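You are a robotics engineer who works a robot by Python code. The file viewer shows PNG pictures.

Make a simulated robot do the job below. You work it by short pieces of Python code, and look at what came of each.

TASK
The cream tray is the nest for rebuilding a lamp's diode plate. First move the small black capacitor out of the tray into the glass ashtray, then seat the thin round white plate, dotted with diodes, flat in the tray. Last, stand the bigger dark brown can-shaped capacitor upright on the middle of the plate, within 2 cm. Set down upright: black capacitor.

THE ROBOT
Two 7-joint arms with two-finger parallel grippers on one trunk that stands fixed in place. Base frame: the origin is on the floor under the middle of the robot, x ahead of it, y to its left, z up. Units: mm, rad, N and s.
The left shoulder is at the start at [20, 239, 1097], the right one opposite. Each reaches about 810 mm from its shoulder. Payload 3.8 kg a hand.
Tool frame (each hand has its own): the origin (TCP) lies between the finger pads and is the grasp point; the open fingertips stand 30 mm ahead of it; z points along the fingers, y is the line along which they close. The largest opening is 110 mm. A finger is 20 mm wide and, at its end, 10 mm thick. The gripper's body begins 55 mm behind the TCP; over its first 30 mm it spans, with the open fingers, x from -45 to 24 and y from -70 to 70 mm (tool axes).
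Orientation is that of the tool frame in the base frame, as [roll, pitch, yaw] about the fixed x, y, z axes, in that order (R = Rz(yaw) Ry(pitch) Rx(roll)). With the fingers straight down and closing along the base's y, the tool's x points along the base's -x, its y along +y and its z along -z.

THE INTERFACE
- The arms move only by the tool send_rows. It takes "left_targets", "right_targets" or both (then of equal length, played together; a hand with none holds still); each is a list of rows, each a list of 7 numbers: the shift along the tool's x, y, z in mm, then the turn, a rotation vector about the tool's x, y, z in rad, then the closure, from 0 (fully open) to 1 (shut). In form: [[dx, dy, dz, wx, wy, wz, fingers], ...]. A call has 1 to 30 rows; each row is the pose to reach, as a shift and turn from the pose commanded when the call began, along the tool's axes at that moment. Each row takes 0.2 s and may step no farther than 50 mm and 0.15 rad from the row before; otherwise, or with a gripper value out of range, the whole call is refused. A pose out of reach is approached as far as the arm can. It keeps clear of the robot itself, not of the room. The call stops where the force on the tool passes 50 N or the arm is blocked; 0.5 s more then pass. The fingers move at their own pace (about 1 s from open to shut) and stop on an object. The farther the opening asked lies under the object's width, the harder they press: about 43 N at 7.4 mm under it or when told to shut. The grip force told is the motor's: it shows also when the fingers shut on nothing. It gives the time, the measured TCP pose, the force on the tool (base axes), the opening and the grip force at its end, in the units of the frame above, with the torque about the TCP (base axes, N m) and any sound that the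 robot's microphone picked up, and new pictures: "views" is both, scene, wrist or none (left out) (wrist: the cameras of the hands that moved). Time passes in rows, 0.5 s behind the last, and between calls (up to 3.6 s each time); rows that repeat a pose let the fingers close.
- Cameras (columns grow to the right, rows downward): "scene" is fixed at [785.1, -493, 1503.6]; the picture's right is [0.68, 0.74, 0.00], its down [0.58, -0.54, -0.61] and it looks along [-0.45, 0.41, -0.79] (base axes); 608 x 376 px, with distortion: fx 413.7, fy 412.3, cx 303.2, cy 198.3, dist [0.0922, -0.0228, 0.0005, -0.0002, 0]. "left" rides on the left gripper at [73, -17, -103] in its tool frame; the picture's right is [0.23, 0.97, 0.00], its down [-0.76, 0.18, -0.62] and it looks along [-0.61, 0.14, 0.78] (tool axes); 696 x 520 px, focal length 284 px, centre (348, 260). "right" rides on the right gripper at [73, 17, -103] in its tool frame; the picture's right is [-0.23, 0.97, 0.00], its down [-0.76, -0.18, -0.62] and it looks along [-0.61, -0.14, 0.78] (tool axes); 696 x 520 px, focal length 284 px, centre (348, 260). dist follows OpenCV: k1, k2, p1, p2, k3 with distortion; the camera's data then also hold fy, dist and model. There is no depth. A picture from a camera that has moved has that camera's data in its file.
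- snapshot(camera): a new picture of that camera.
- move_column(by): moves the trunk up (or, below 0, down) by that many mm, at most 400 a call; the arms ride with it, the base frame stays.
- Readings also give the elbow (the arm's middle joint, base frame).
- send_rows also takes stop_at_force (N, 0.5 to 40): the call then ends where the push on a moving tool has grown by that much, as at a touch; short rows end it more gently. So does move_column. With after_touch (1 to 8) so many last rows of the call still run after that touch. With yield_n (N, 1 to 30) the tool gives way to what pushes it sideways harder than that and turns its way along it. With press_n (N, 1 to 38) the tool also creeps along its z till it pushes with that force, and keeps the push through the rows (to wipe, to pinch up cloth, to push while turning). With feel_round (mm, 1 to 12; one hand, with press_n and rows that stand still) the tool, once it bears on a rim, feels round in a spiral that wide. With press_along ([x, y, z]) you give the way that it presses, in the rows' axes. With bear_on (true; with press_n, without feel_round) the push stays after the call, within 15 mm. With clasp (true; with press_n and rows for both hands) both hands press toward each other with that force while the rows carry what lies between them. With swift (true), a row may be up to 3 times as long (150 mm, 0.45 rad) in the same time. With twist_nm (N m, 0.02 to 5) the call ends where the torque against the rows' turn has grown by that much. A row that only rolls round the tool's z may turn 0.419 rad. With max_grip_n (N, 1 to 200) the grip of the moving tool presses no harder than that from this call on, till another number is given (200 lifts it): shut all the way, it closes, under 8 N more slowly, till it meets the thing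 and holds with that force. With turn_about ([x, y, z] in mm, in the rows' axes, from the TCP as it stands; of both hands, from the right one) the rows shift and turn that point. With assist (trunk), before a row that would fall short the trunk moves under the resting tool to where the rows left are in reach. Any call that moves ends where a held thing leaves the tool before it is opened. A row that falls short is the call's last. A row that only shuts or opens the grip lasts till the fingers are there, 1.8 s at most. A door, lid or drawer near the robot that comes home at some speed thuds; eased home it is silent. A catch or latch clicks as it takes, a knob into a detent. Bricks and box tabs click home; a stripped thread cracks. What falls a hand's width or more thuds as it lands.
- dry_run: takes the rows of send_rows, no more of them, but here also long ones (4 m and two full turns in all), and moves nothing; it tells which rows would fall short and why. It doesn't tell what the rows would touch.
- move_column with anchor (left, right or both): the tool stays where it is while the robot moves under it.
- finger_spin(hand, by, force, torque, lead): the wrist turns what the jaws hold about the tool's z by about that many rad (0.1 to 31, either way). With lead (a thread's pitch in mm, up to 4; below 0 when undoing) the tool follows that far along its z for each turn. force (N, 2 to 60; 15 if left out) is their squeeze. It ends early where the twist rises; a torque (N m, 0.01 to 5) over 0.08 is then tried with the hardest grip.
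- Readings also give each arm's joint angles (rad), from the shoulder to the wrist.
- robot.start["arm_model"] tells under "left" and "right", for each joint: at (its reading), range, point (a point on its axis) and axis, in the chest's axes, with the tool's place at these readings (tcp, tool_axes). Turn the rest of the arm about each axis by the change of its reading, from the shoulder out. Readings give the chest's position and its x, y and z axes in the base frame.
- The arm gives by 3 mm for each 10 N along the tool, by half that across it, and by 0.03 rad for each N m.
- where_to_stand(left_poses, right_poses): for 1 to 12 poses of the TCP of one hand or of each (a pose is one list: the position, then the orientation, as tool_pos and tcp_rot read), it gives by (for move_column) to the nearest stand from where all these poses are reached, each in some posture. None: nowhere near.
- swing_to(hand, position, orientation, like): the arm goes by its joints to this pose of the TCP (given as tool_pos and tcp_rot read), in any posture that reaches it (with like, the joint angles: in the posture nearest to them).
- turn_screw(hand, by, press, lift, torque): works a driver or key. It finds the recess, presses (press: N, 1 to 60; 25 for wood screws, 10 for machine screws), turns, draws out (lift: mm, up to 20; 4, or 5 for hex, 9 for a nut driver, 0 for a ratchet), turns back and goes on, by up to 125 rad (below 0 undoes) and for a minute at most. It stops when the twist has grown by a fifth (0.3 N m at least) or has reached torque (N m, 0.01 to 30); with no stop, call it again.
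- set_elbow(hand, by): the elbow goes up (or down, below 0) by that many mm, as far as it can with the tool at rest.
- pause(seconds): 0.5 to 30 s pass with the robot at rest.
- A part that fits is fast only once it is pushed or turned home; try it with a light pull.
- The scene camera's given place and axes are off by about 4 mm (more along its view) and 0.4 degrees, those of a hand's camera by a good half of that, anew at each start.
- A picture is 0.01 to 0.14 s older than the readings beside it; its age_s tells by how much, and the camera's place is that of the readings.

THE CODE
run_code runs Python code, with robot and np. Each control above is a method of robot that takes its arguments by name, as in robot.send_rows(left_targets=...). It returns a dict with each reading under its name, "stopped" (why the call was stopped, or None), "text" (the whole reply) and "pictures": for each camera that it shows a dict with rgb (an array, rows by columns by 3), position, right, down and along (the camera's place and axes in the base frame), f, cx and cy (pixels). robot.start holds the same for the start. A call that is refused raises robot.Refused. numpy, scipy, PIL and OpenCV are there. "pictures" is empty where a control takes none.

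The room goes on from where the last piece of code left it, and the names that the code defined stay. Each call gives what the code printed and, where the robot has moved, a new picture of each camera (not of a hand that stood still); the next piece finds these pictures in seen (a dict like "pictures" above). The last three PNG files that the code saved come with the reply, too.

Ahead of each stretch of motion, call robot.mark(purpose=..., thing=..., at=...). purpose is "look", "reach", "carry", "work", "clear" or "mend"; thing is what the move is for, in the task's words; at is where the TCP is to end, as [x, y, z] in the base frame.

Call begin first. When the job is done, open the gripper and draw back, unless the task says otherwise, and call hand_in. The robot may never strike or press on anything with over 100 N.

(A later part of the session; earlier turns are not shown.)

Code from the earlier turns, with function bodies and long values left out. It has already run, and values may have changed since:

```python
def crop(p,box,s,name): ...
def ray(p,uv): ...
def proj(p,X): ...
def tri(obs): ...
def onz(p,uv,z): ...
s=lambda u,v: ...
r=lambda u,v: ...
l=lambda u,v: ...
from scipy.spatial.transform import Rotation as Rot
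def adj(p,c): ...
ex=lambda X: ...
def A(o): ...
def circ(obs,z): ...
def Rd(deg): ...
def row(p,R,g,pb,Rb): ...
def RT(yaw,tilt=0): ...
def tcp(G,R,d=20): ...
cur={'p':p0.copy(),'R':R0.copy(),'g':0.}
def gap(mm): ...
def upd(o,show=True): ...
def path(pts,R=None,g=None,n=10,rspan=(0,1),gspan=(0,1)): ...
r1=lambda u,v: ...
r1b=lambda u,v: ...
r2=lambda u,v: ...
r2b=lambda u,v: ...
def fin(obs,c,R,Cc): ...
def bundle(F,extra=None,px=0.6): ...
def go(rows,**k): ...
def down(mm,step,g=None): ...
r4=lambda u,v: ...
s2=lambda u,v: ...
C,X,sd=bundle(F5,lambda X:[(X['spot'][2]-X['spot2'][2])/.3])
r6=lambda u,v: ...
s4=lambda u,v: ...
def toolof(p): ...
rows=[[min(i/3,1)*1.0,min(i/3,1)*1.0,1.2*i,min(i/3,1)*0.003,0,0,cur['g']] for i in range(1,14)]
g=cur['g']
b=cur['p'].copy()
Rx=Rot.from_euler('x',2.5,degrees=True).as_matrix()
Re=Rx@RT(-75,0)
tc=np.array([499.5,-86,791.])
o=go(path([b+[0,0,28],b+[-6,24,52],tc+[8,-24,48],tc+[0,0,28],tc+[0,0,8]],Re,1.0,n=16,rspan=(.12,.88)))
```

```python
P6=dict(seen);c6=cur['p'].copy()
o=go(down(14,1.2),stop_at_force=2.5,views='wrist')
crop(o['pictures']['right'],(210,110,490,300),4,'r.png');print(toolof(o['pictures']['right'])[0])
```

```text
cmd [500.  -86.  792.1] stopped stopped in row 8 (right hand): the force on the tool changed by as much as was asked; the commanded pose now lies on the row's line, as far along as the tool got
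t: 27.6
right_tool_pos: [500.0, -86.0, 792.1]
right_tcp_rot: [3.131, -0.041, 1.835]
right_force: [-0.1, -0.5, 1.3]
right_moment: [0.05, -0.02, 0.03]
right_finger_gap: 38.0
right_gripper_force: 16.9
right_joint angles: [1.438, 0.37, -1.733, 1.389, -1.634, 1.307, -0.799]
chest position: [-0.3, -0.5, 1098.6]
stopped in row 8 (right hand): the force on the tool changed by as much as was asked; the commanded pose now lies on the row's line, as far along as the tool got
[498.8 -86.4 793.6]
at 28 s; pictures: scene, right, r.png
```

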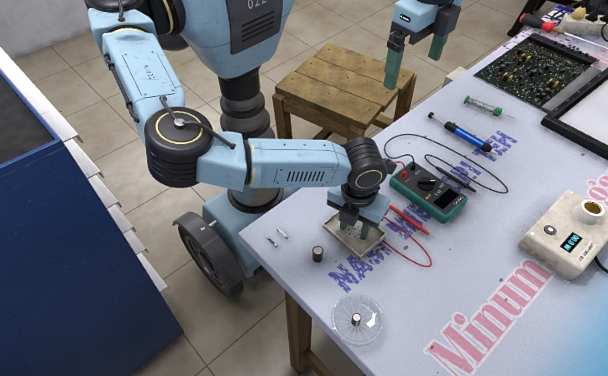

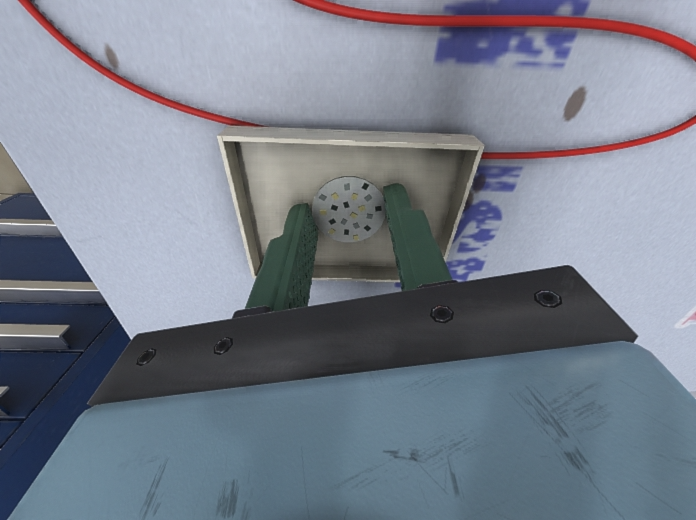

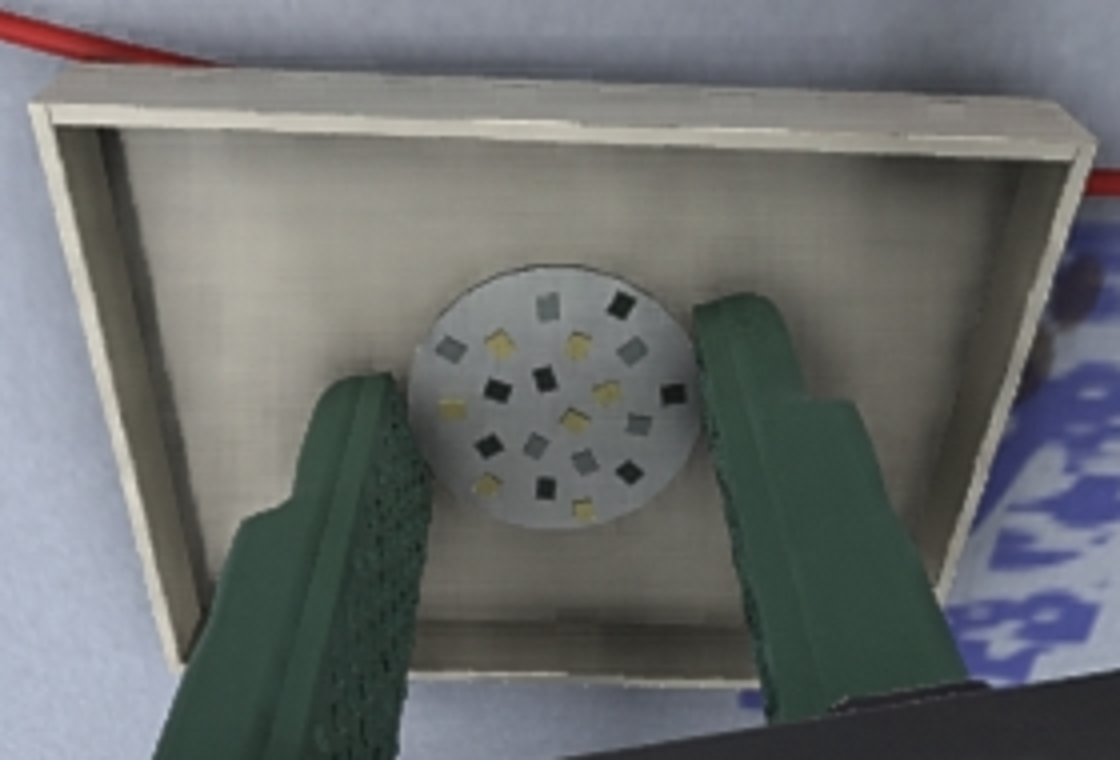

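```python
cur['p']=np.array([499.5,-86,792.5]);cur['R']=Re.copy()
b=cur['p'].copy()
robot.mark(purpose='clear',thing='thin round white diode plate',at=list(b+[0,0,35]))
o=go([[0,0,-.4,0,0,0,gap(48)]])
Rf=RT(-75,0)
pp=np.array([491,-185.3,828])
robot.mark(purpose='reach',thing='dark brown can-shaped capacitor',at=[491,-185.3,797])
o=go(path([b+[0,0,24],b+[-2,-20,46],pp+[2,20,12],pp],Rf,gap(42),n=11,rspan=(.2,.9),gspan=(.3,.8)))
```

```text
cmd [499.5 -86.  792.9] stopped None
t: 28.1
right_tool_pos: [499.5, -85.9, 792.2]
right_tcp_rot: [3.131, -0.041, 1.835]
right_force: [0.1, -0.9, 1.0]
right_moment: [-0.01, -0.02, -0.05]
right_finger_gap: 47.6
right_gripper_force: 0.0
right_joint angles: [1.438, 0.37, -1.735, 1.389, -1.635, 1.306, -0.799]
chest position: [-0.3, -0.5, 1098.5]
cmd [ 491.  -185.3  828. ] stopped None
t: 30.8
right_tool_pos: [490.9, -185.2, 826.6]
right_tcp_rot: [-3.14, 0.004, 1.829]
right_force: [0.3, 0.1, -1.2]
right_moment: [0.0, -0.03, 0.03]
right_finger_gap: 41.8
right_gripper_force: 0.2
right_joint angles: [1.506, 0.628, -1.726, 1.569, -1.625, 1.382, -0.881]
chest position: [-0.2, -0.5, 1098.5]
at 31 s; pictures: scene, right
```

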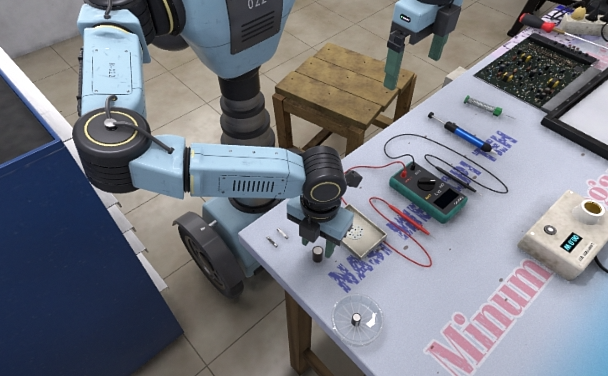

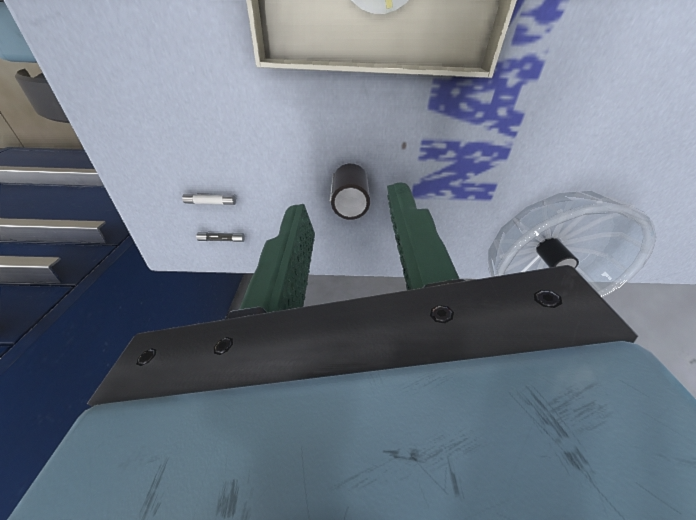

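```python
P7=dict(seen)
for k in P7:P7[k]['name']=k
L=robot.snapshot(camera='left')['pictures']['left'];L['name']='left'
q=adj(P7['right'],C['right']);tp,tR=toolof(P7['right']);print(tp)
bt=onz(q,(350.3,202.5),787.5);print(bt,tR.T@(bt-tp),onz(q,(349.5,163),757))
print('spot2',onz(q,(404,146),757),'plate edge',onz(q,(379,13.5),763),'c1,c4',onz(q,(257,66),771),onz(q,(492,76),771.5))
crop(P7['right'],(280,140,430,240),6,'r.png');crop(L,(165,40,285,180),7,'l.png');crop(P7['scene'],(300,195,400,275),9,'s.png')
```

```text
[ 489.4 -185.5  827.2]
[ 490.  -186.9  787.5] [-1.3  0.3 39.7] [ 489.2 -175.8  757. ]
spot2 [ 521.4 -164.5  757. ] plate edge [ 500.2 -105.3  763. ] c1,c4 [ 444.  -125.9  771. ] [ 555.5 -126.5  771.5]
at 31 s; pictures: r.png, l.png, s.png
```

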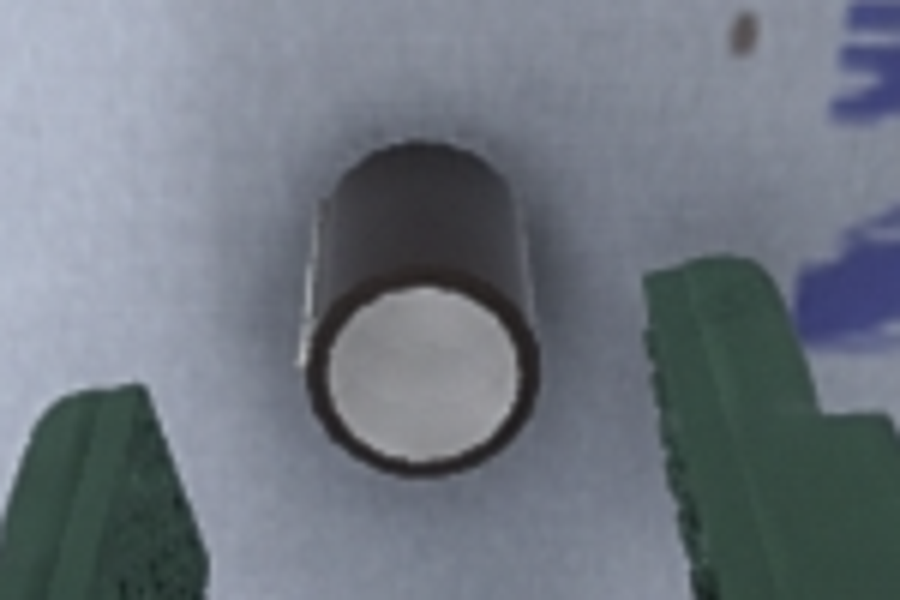

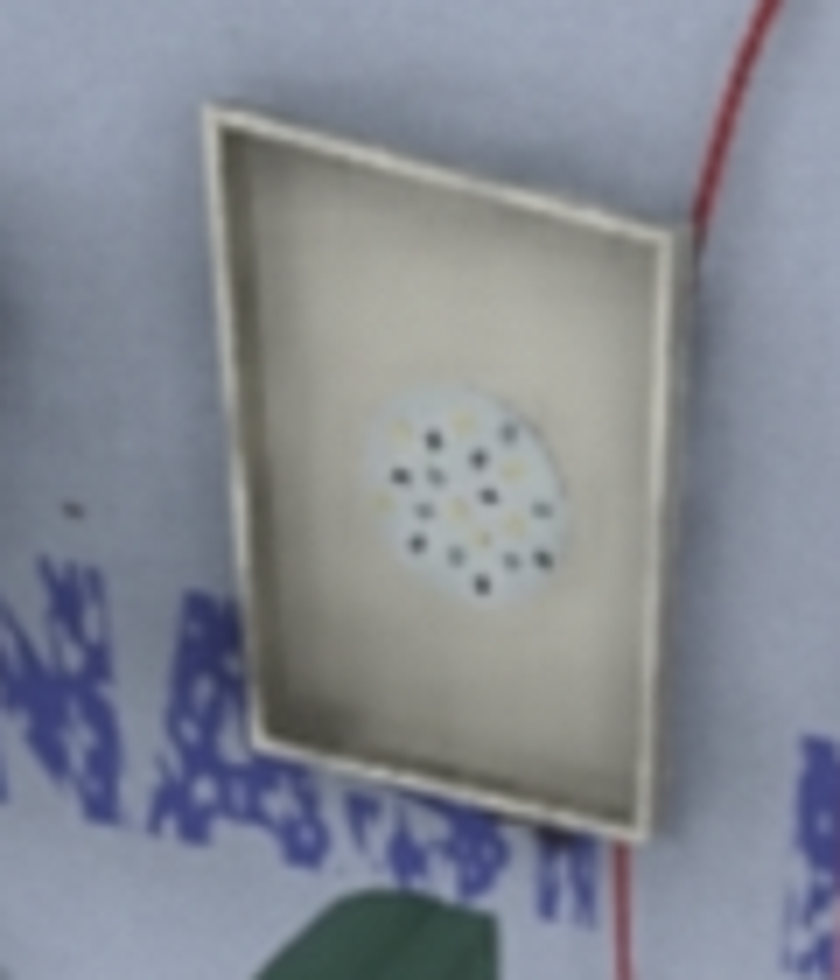

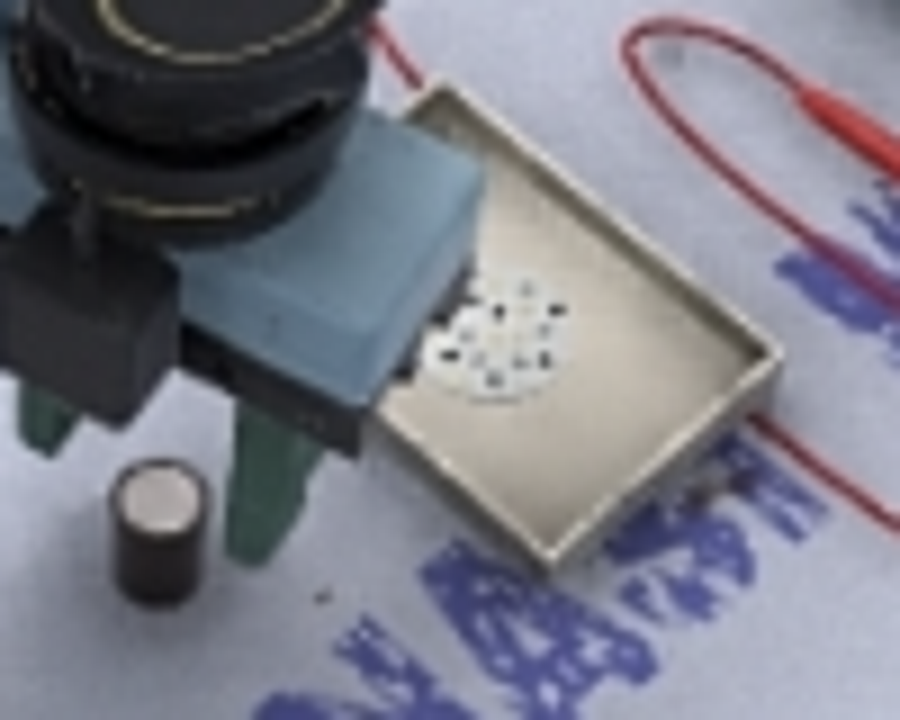

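```python
print('plate',onz(adj(L,C['left']),(165+466/7,40+495/7),763.5))
pg=np.array([491.3,-186,796.5])
o=go(path([pg],Rf,gap(34),n=5))
if not o['stopped']:
    o=go([[0,0,0,0,0,0,1.0]],max_grip_n=16)
```

```text
plate [500.4 -85.6 763.5]
cmd [ 491.3 -186.   796.5] stopped None
t: 32.0
right_tool_pos: [491.6, -184.7, 794.1]
right_tcp_rot: [-3.138, 0.005, 1.831]
right_force: [-1.2, -0.2, -0.2]
right_moment: [-0.02, -0.02, 0.03]
right_finger_gap: 33.7
right_gripper_force: 0.0
right_joint angles: [1.452, 0.611, -1.744, 1.532, -1.663, 1.332, -0.89]
chest position: [-0.2, -0.5, 1098.5]
cmd [ 491.3 -186.   796.5] stopped None
t: 33.7
right_tool_pos: [491.7, -185.0, 794.1]
right_tcp_rot: [-3.138, 0.005, 1.831]
right_force: [1.1, 0.5, 0.6]
right_mean force: [-0.3, 0.01, -0.11]
right_moment: [-0.01, 0.01, 0.0]
right_finger_gap: 20.6
right_gripper_force: 13.1
right_joint angles: [1.452, 0.611, -1.744, 1.532, -1.663, 1.332, -0.89]
chest position: [-0.2, -0.5, 1098.5]
at 34 s; pictures: scene, right
```

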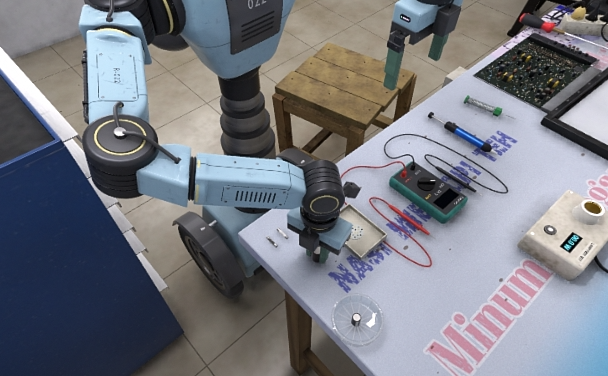

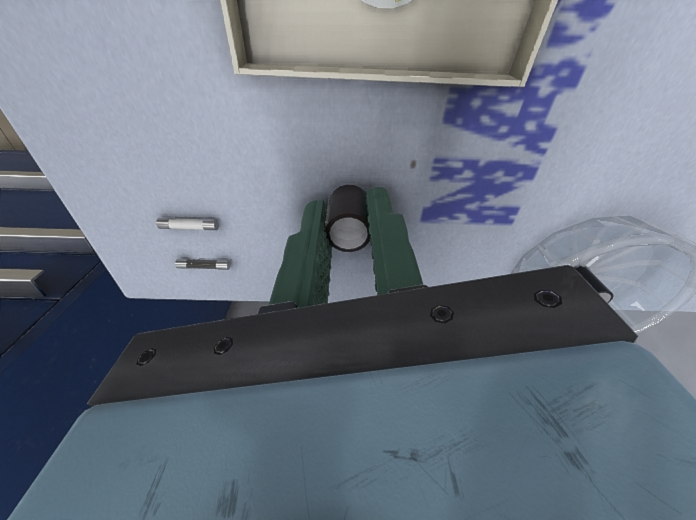

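```python
b=cur['p'].copy()
tc=np.array([500,-87,804.])
robot.mark(purpose='carry',thing='dark brown can-shaped capacitor',at=list(tc))
o=go(path([b+[0,0,22],b+[2,22,41],tc+[-2,-20,33],tc+[0,0,20],tc+[0,0,7]],Re,1.0,n=12,rspan=(.15,.85)))
```

```text
cmd [500. -87. 811.] stopped None
t: 36.6
right_tool_pos: [501.7, -87.4, 810.3]
right_tcp_rot: [3.13, -0.04, 1.831]
right_force: [0.6, -0.5, -0.3]
right_moment: [-0.04, -0.03, -0.02]
right_finger_gap: 20.6
right_gripper_force: 12.8
right_joint angles: [1.478, 0.382, -1.726, 1.412, -1.604, 1.335, -0.794]
chest position: [-0.5, -1.1, 1094.0]
at 37 s; pictures: scene, right
```

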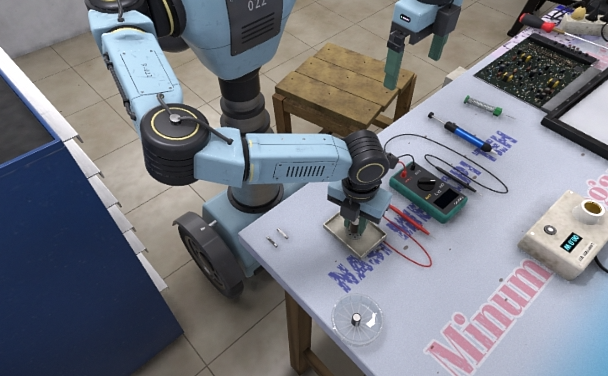

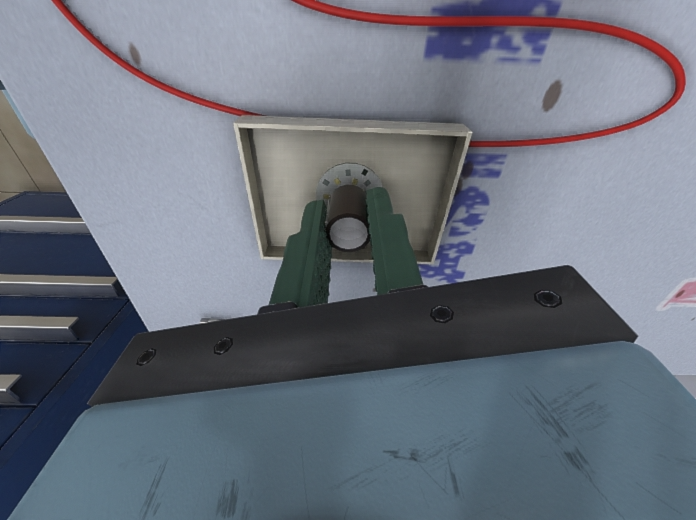

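```python
o=go(down(13,1.2),stop_at_force=2.5,views='wrist')
crop(o['pictures']['right'],(280,140,430,270),6,'r.png');print(toolof(o['pictures']['right'])[0])
```

```text
cmd [499.7 -87.2 801.2] stopped stopped in row 11 (right hand): the force on the tool changed by as much as was asked; the commanded pose now lies on the row's line, as far along as the tool got
t: 39.3
right_tool_pos: [499.7, -87.2, 801.2]
right_tcp_rot: [3.134, -0.042, 1.834]
right_force: [0.0, 0.1, 0.9]
right_moment: [0.01, 0.0, -0.03]
right_finger_gap: 20.6
right_gripper_force: 12.6
right_joint angles: [1.463, 0.377, -1.731, 1.401, -1.613, 1.321, -0.798]
chest position: [-0.6, -1.2, 1093.9]
stopped in row 11 (right hand): the force on the tool changed by as much as was asked; the commanded pose now lies on the row's line, as far along as the tool got
[498.9 -87.4 800.9]
at 39 s; pictures: scene, right, r.png
```

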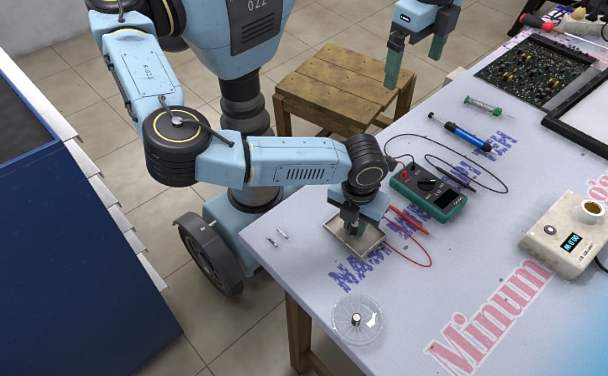

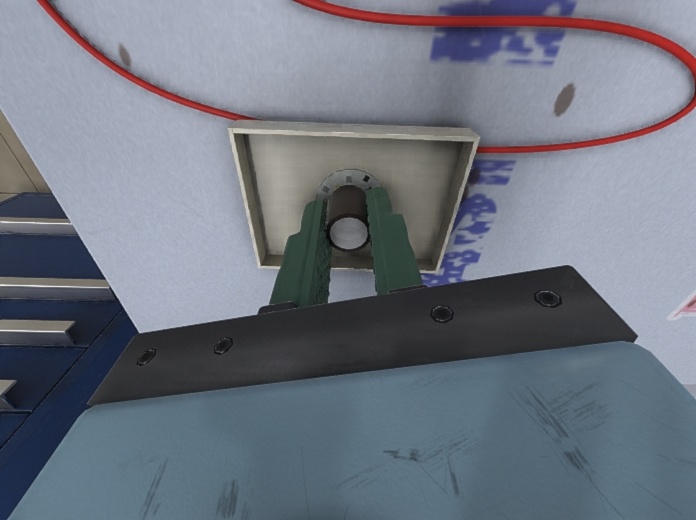

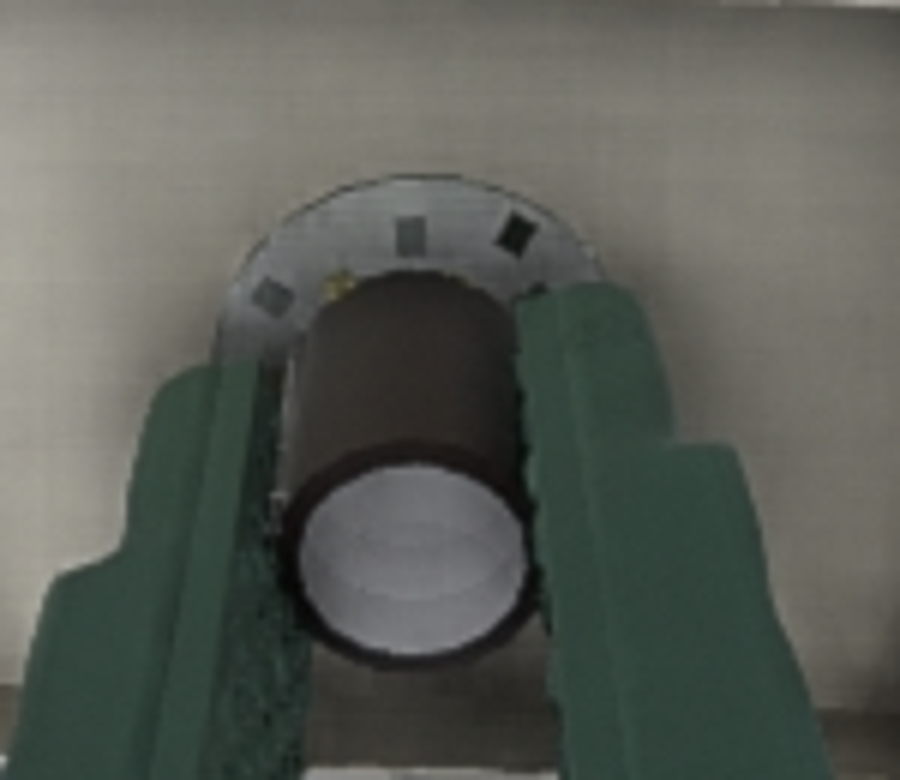

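```python
cur['R']=Re.copy();b=cur['p'].copy()
end=b+[-20,-15,135]
robot.mark(purpose='clear',thing='dark brown can-shaped capacitor',at=list(end))
o=go([[0,0,0,0,0,0,gap(38)]])
o=go(path([b+[0,-1,45],end],Re,0.0,n=9,gspan=(.25,1)))
L=robot.snapshot(camera='left')['pictures']['left'];L['name']='left'
S5=robot.snapshot(camera='scene')['pictures']['scene'];S5['name']='scene'
R8=robot.snapshot(camera='right')['pictures']['right'];R8['name']='right'
crop(S5,(290,190,420,360),6,'s.png');crop(L,(85,40,285,230),5,'l.png');crop(R8,(280,60,520,260),4,'r.png')
```

```text
cmd [499.7 -87.2 801.2] stopped None
t: 39.9
right_tool_pos: [499.7, -87.1, 801.1]
right_tcp_rot: [3.132, -0.042, 1.834]
right_force: [-0.1, 0.6, -0.2]
right_mean force: [-0.02, 0.19, 0.26]
right_moment: [0.03, -0.04, 0.03]
right_finger_gap: 37.7
right_gripper_force: 0.0
right_joint angles: [1.463, 0.377, -1.731, 1.401, -1.614, 1.321, -0.798]
chest position: [-0.6, -1.2, 1093.9]
cmd [ 479.7 -102.2  936.2] stopped None
t: 42.2
right_tool_pos: [479.7, -101.8, 935.4]
right_tcp_rot: [3.128, -0.04, 1.831]
right_force: [1.3, 1.1, 0.3]
right_moment: [0.0, 0.0, -0.01]
right_finger_gap: 109.9
right_gripper_force: 0.1
right_joint angles: [1.67, 0.48, -1.613, 1.581, -1.466, 1.536, -0.731]
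chest position: [-0.6, -1.2, 1093.9]
at 42 s; pictures: scene, right, s.png, l.png, r.png
```

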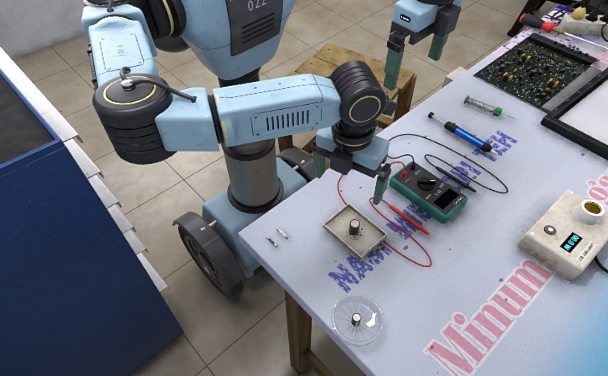

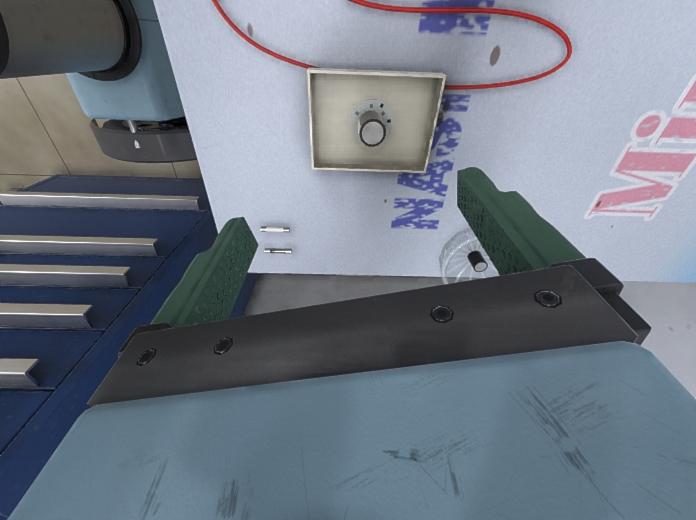

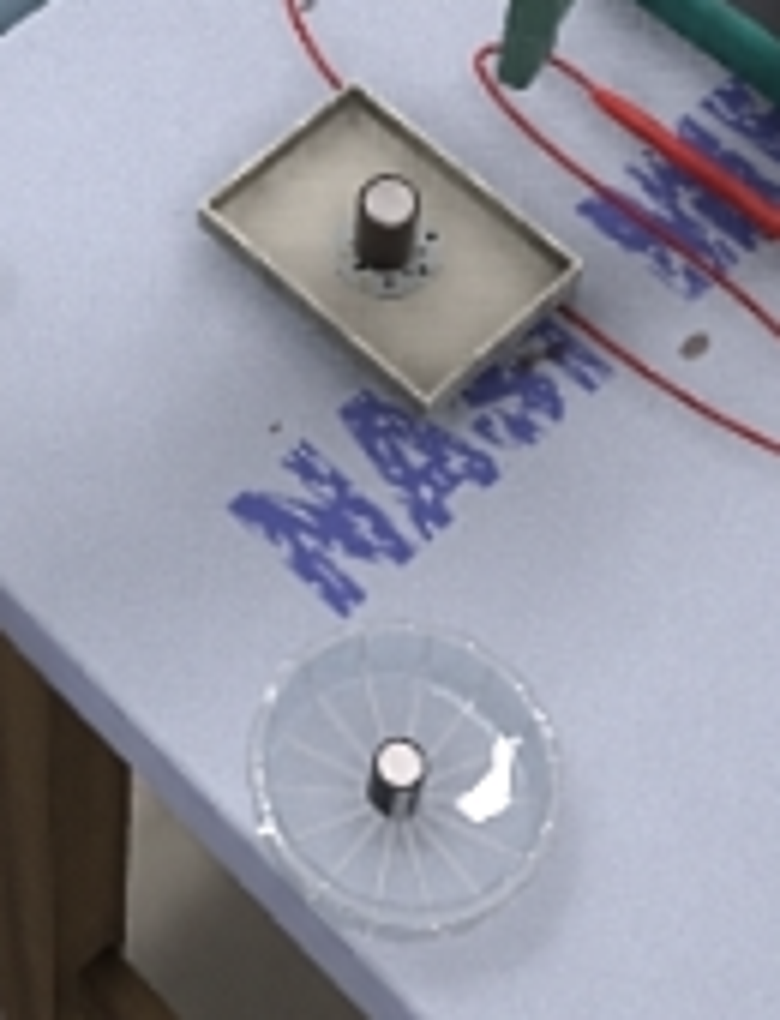

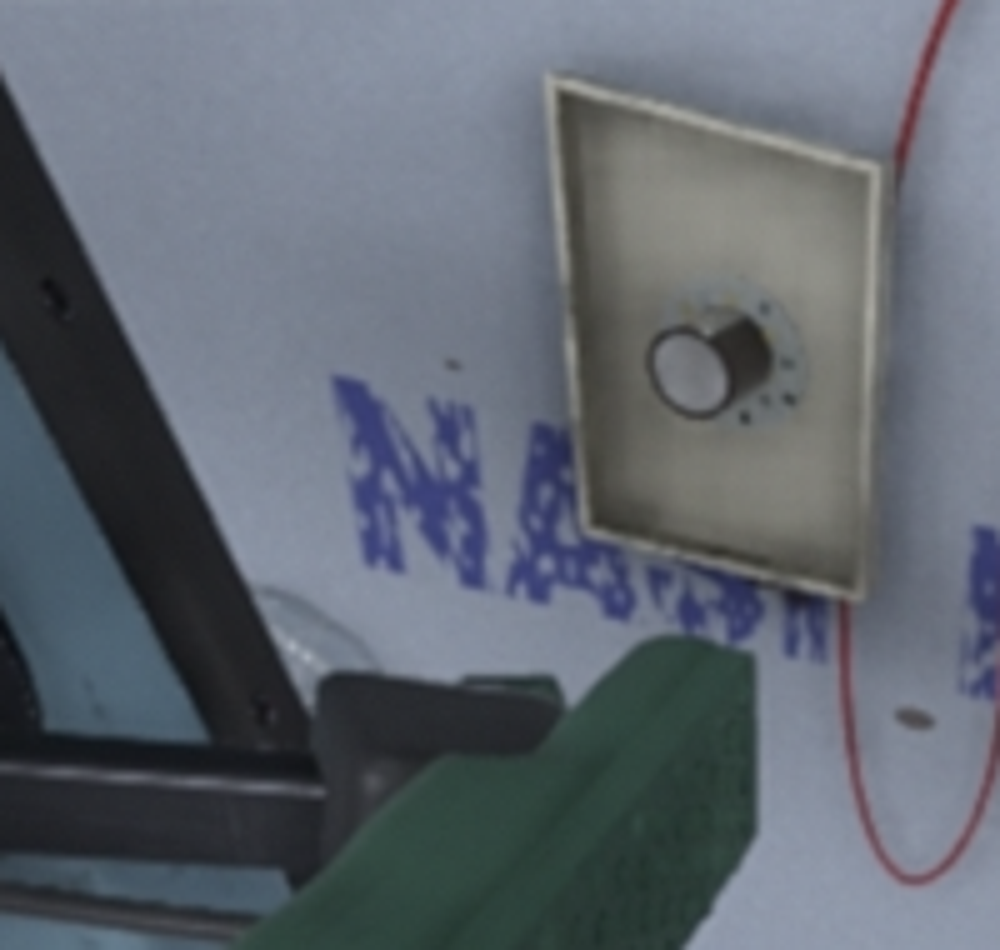

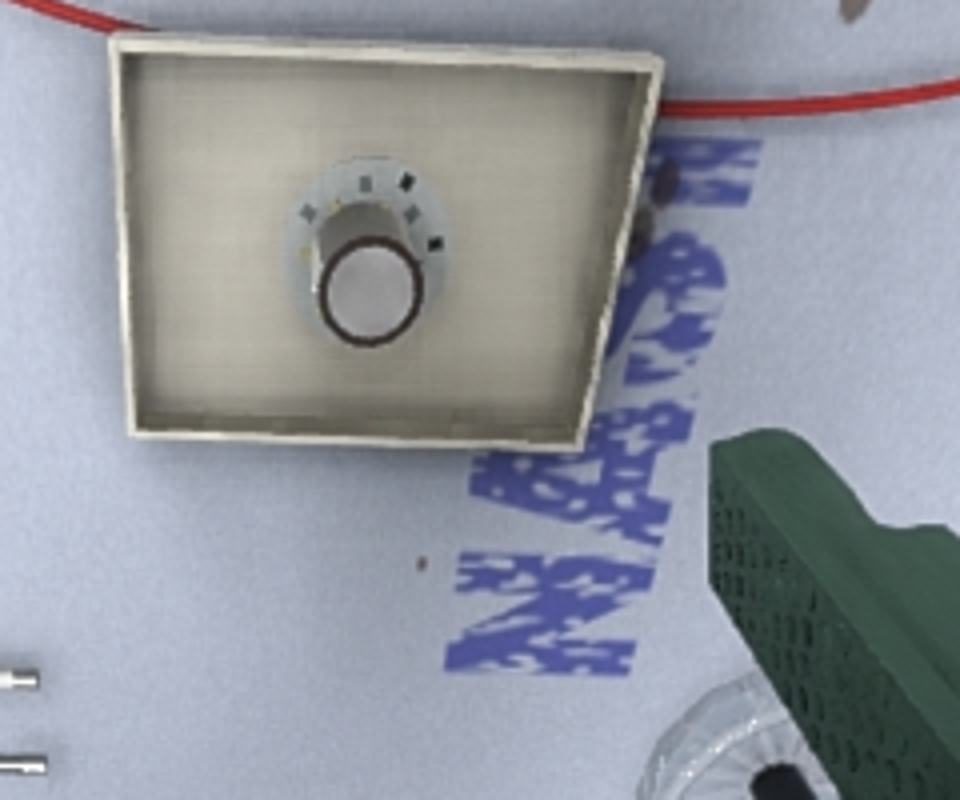

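```python
r8=lambda u,v:(R8,(280+u/4,60+v/4))
top,e=tri([A(r8(371,291)),A((S5,(290+389/6,190+200/6))),A((L,(85+690/5,40+371/5)))])
pc,d=circ([r8(283,245),r8(368,157),r8(453,240),r8(303,312),r8(430,305)],763.5)
print(top,e,pc,d,np.linalg.norm(top[:2]-pc))
print('small',tri([A((R8,(481,266.5))),A((S5,(290+400/6,190+763/6)))]))
print('tray shift',onz(*A((S5,(290+427/6,190+405/6))),772)-onz(*A(s(423,402)),772))
```

```text
[498.8 -86.3 794.7] [0.3, 0.2, 0.4] [500.2 -84.8] 38.274994815823376 2.0481522877575444
small (array([ 636.2, -228.2,  785.7]), [0.1, 0.1])
tray shift [ 1.7  0.1 -0. ]
at 42 s; pictures: none, as the robot has not moved
```

Request:
hand_in()

```text
Handed in.
```

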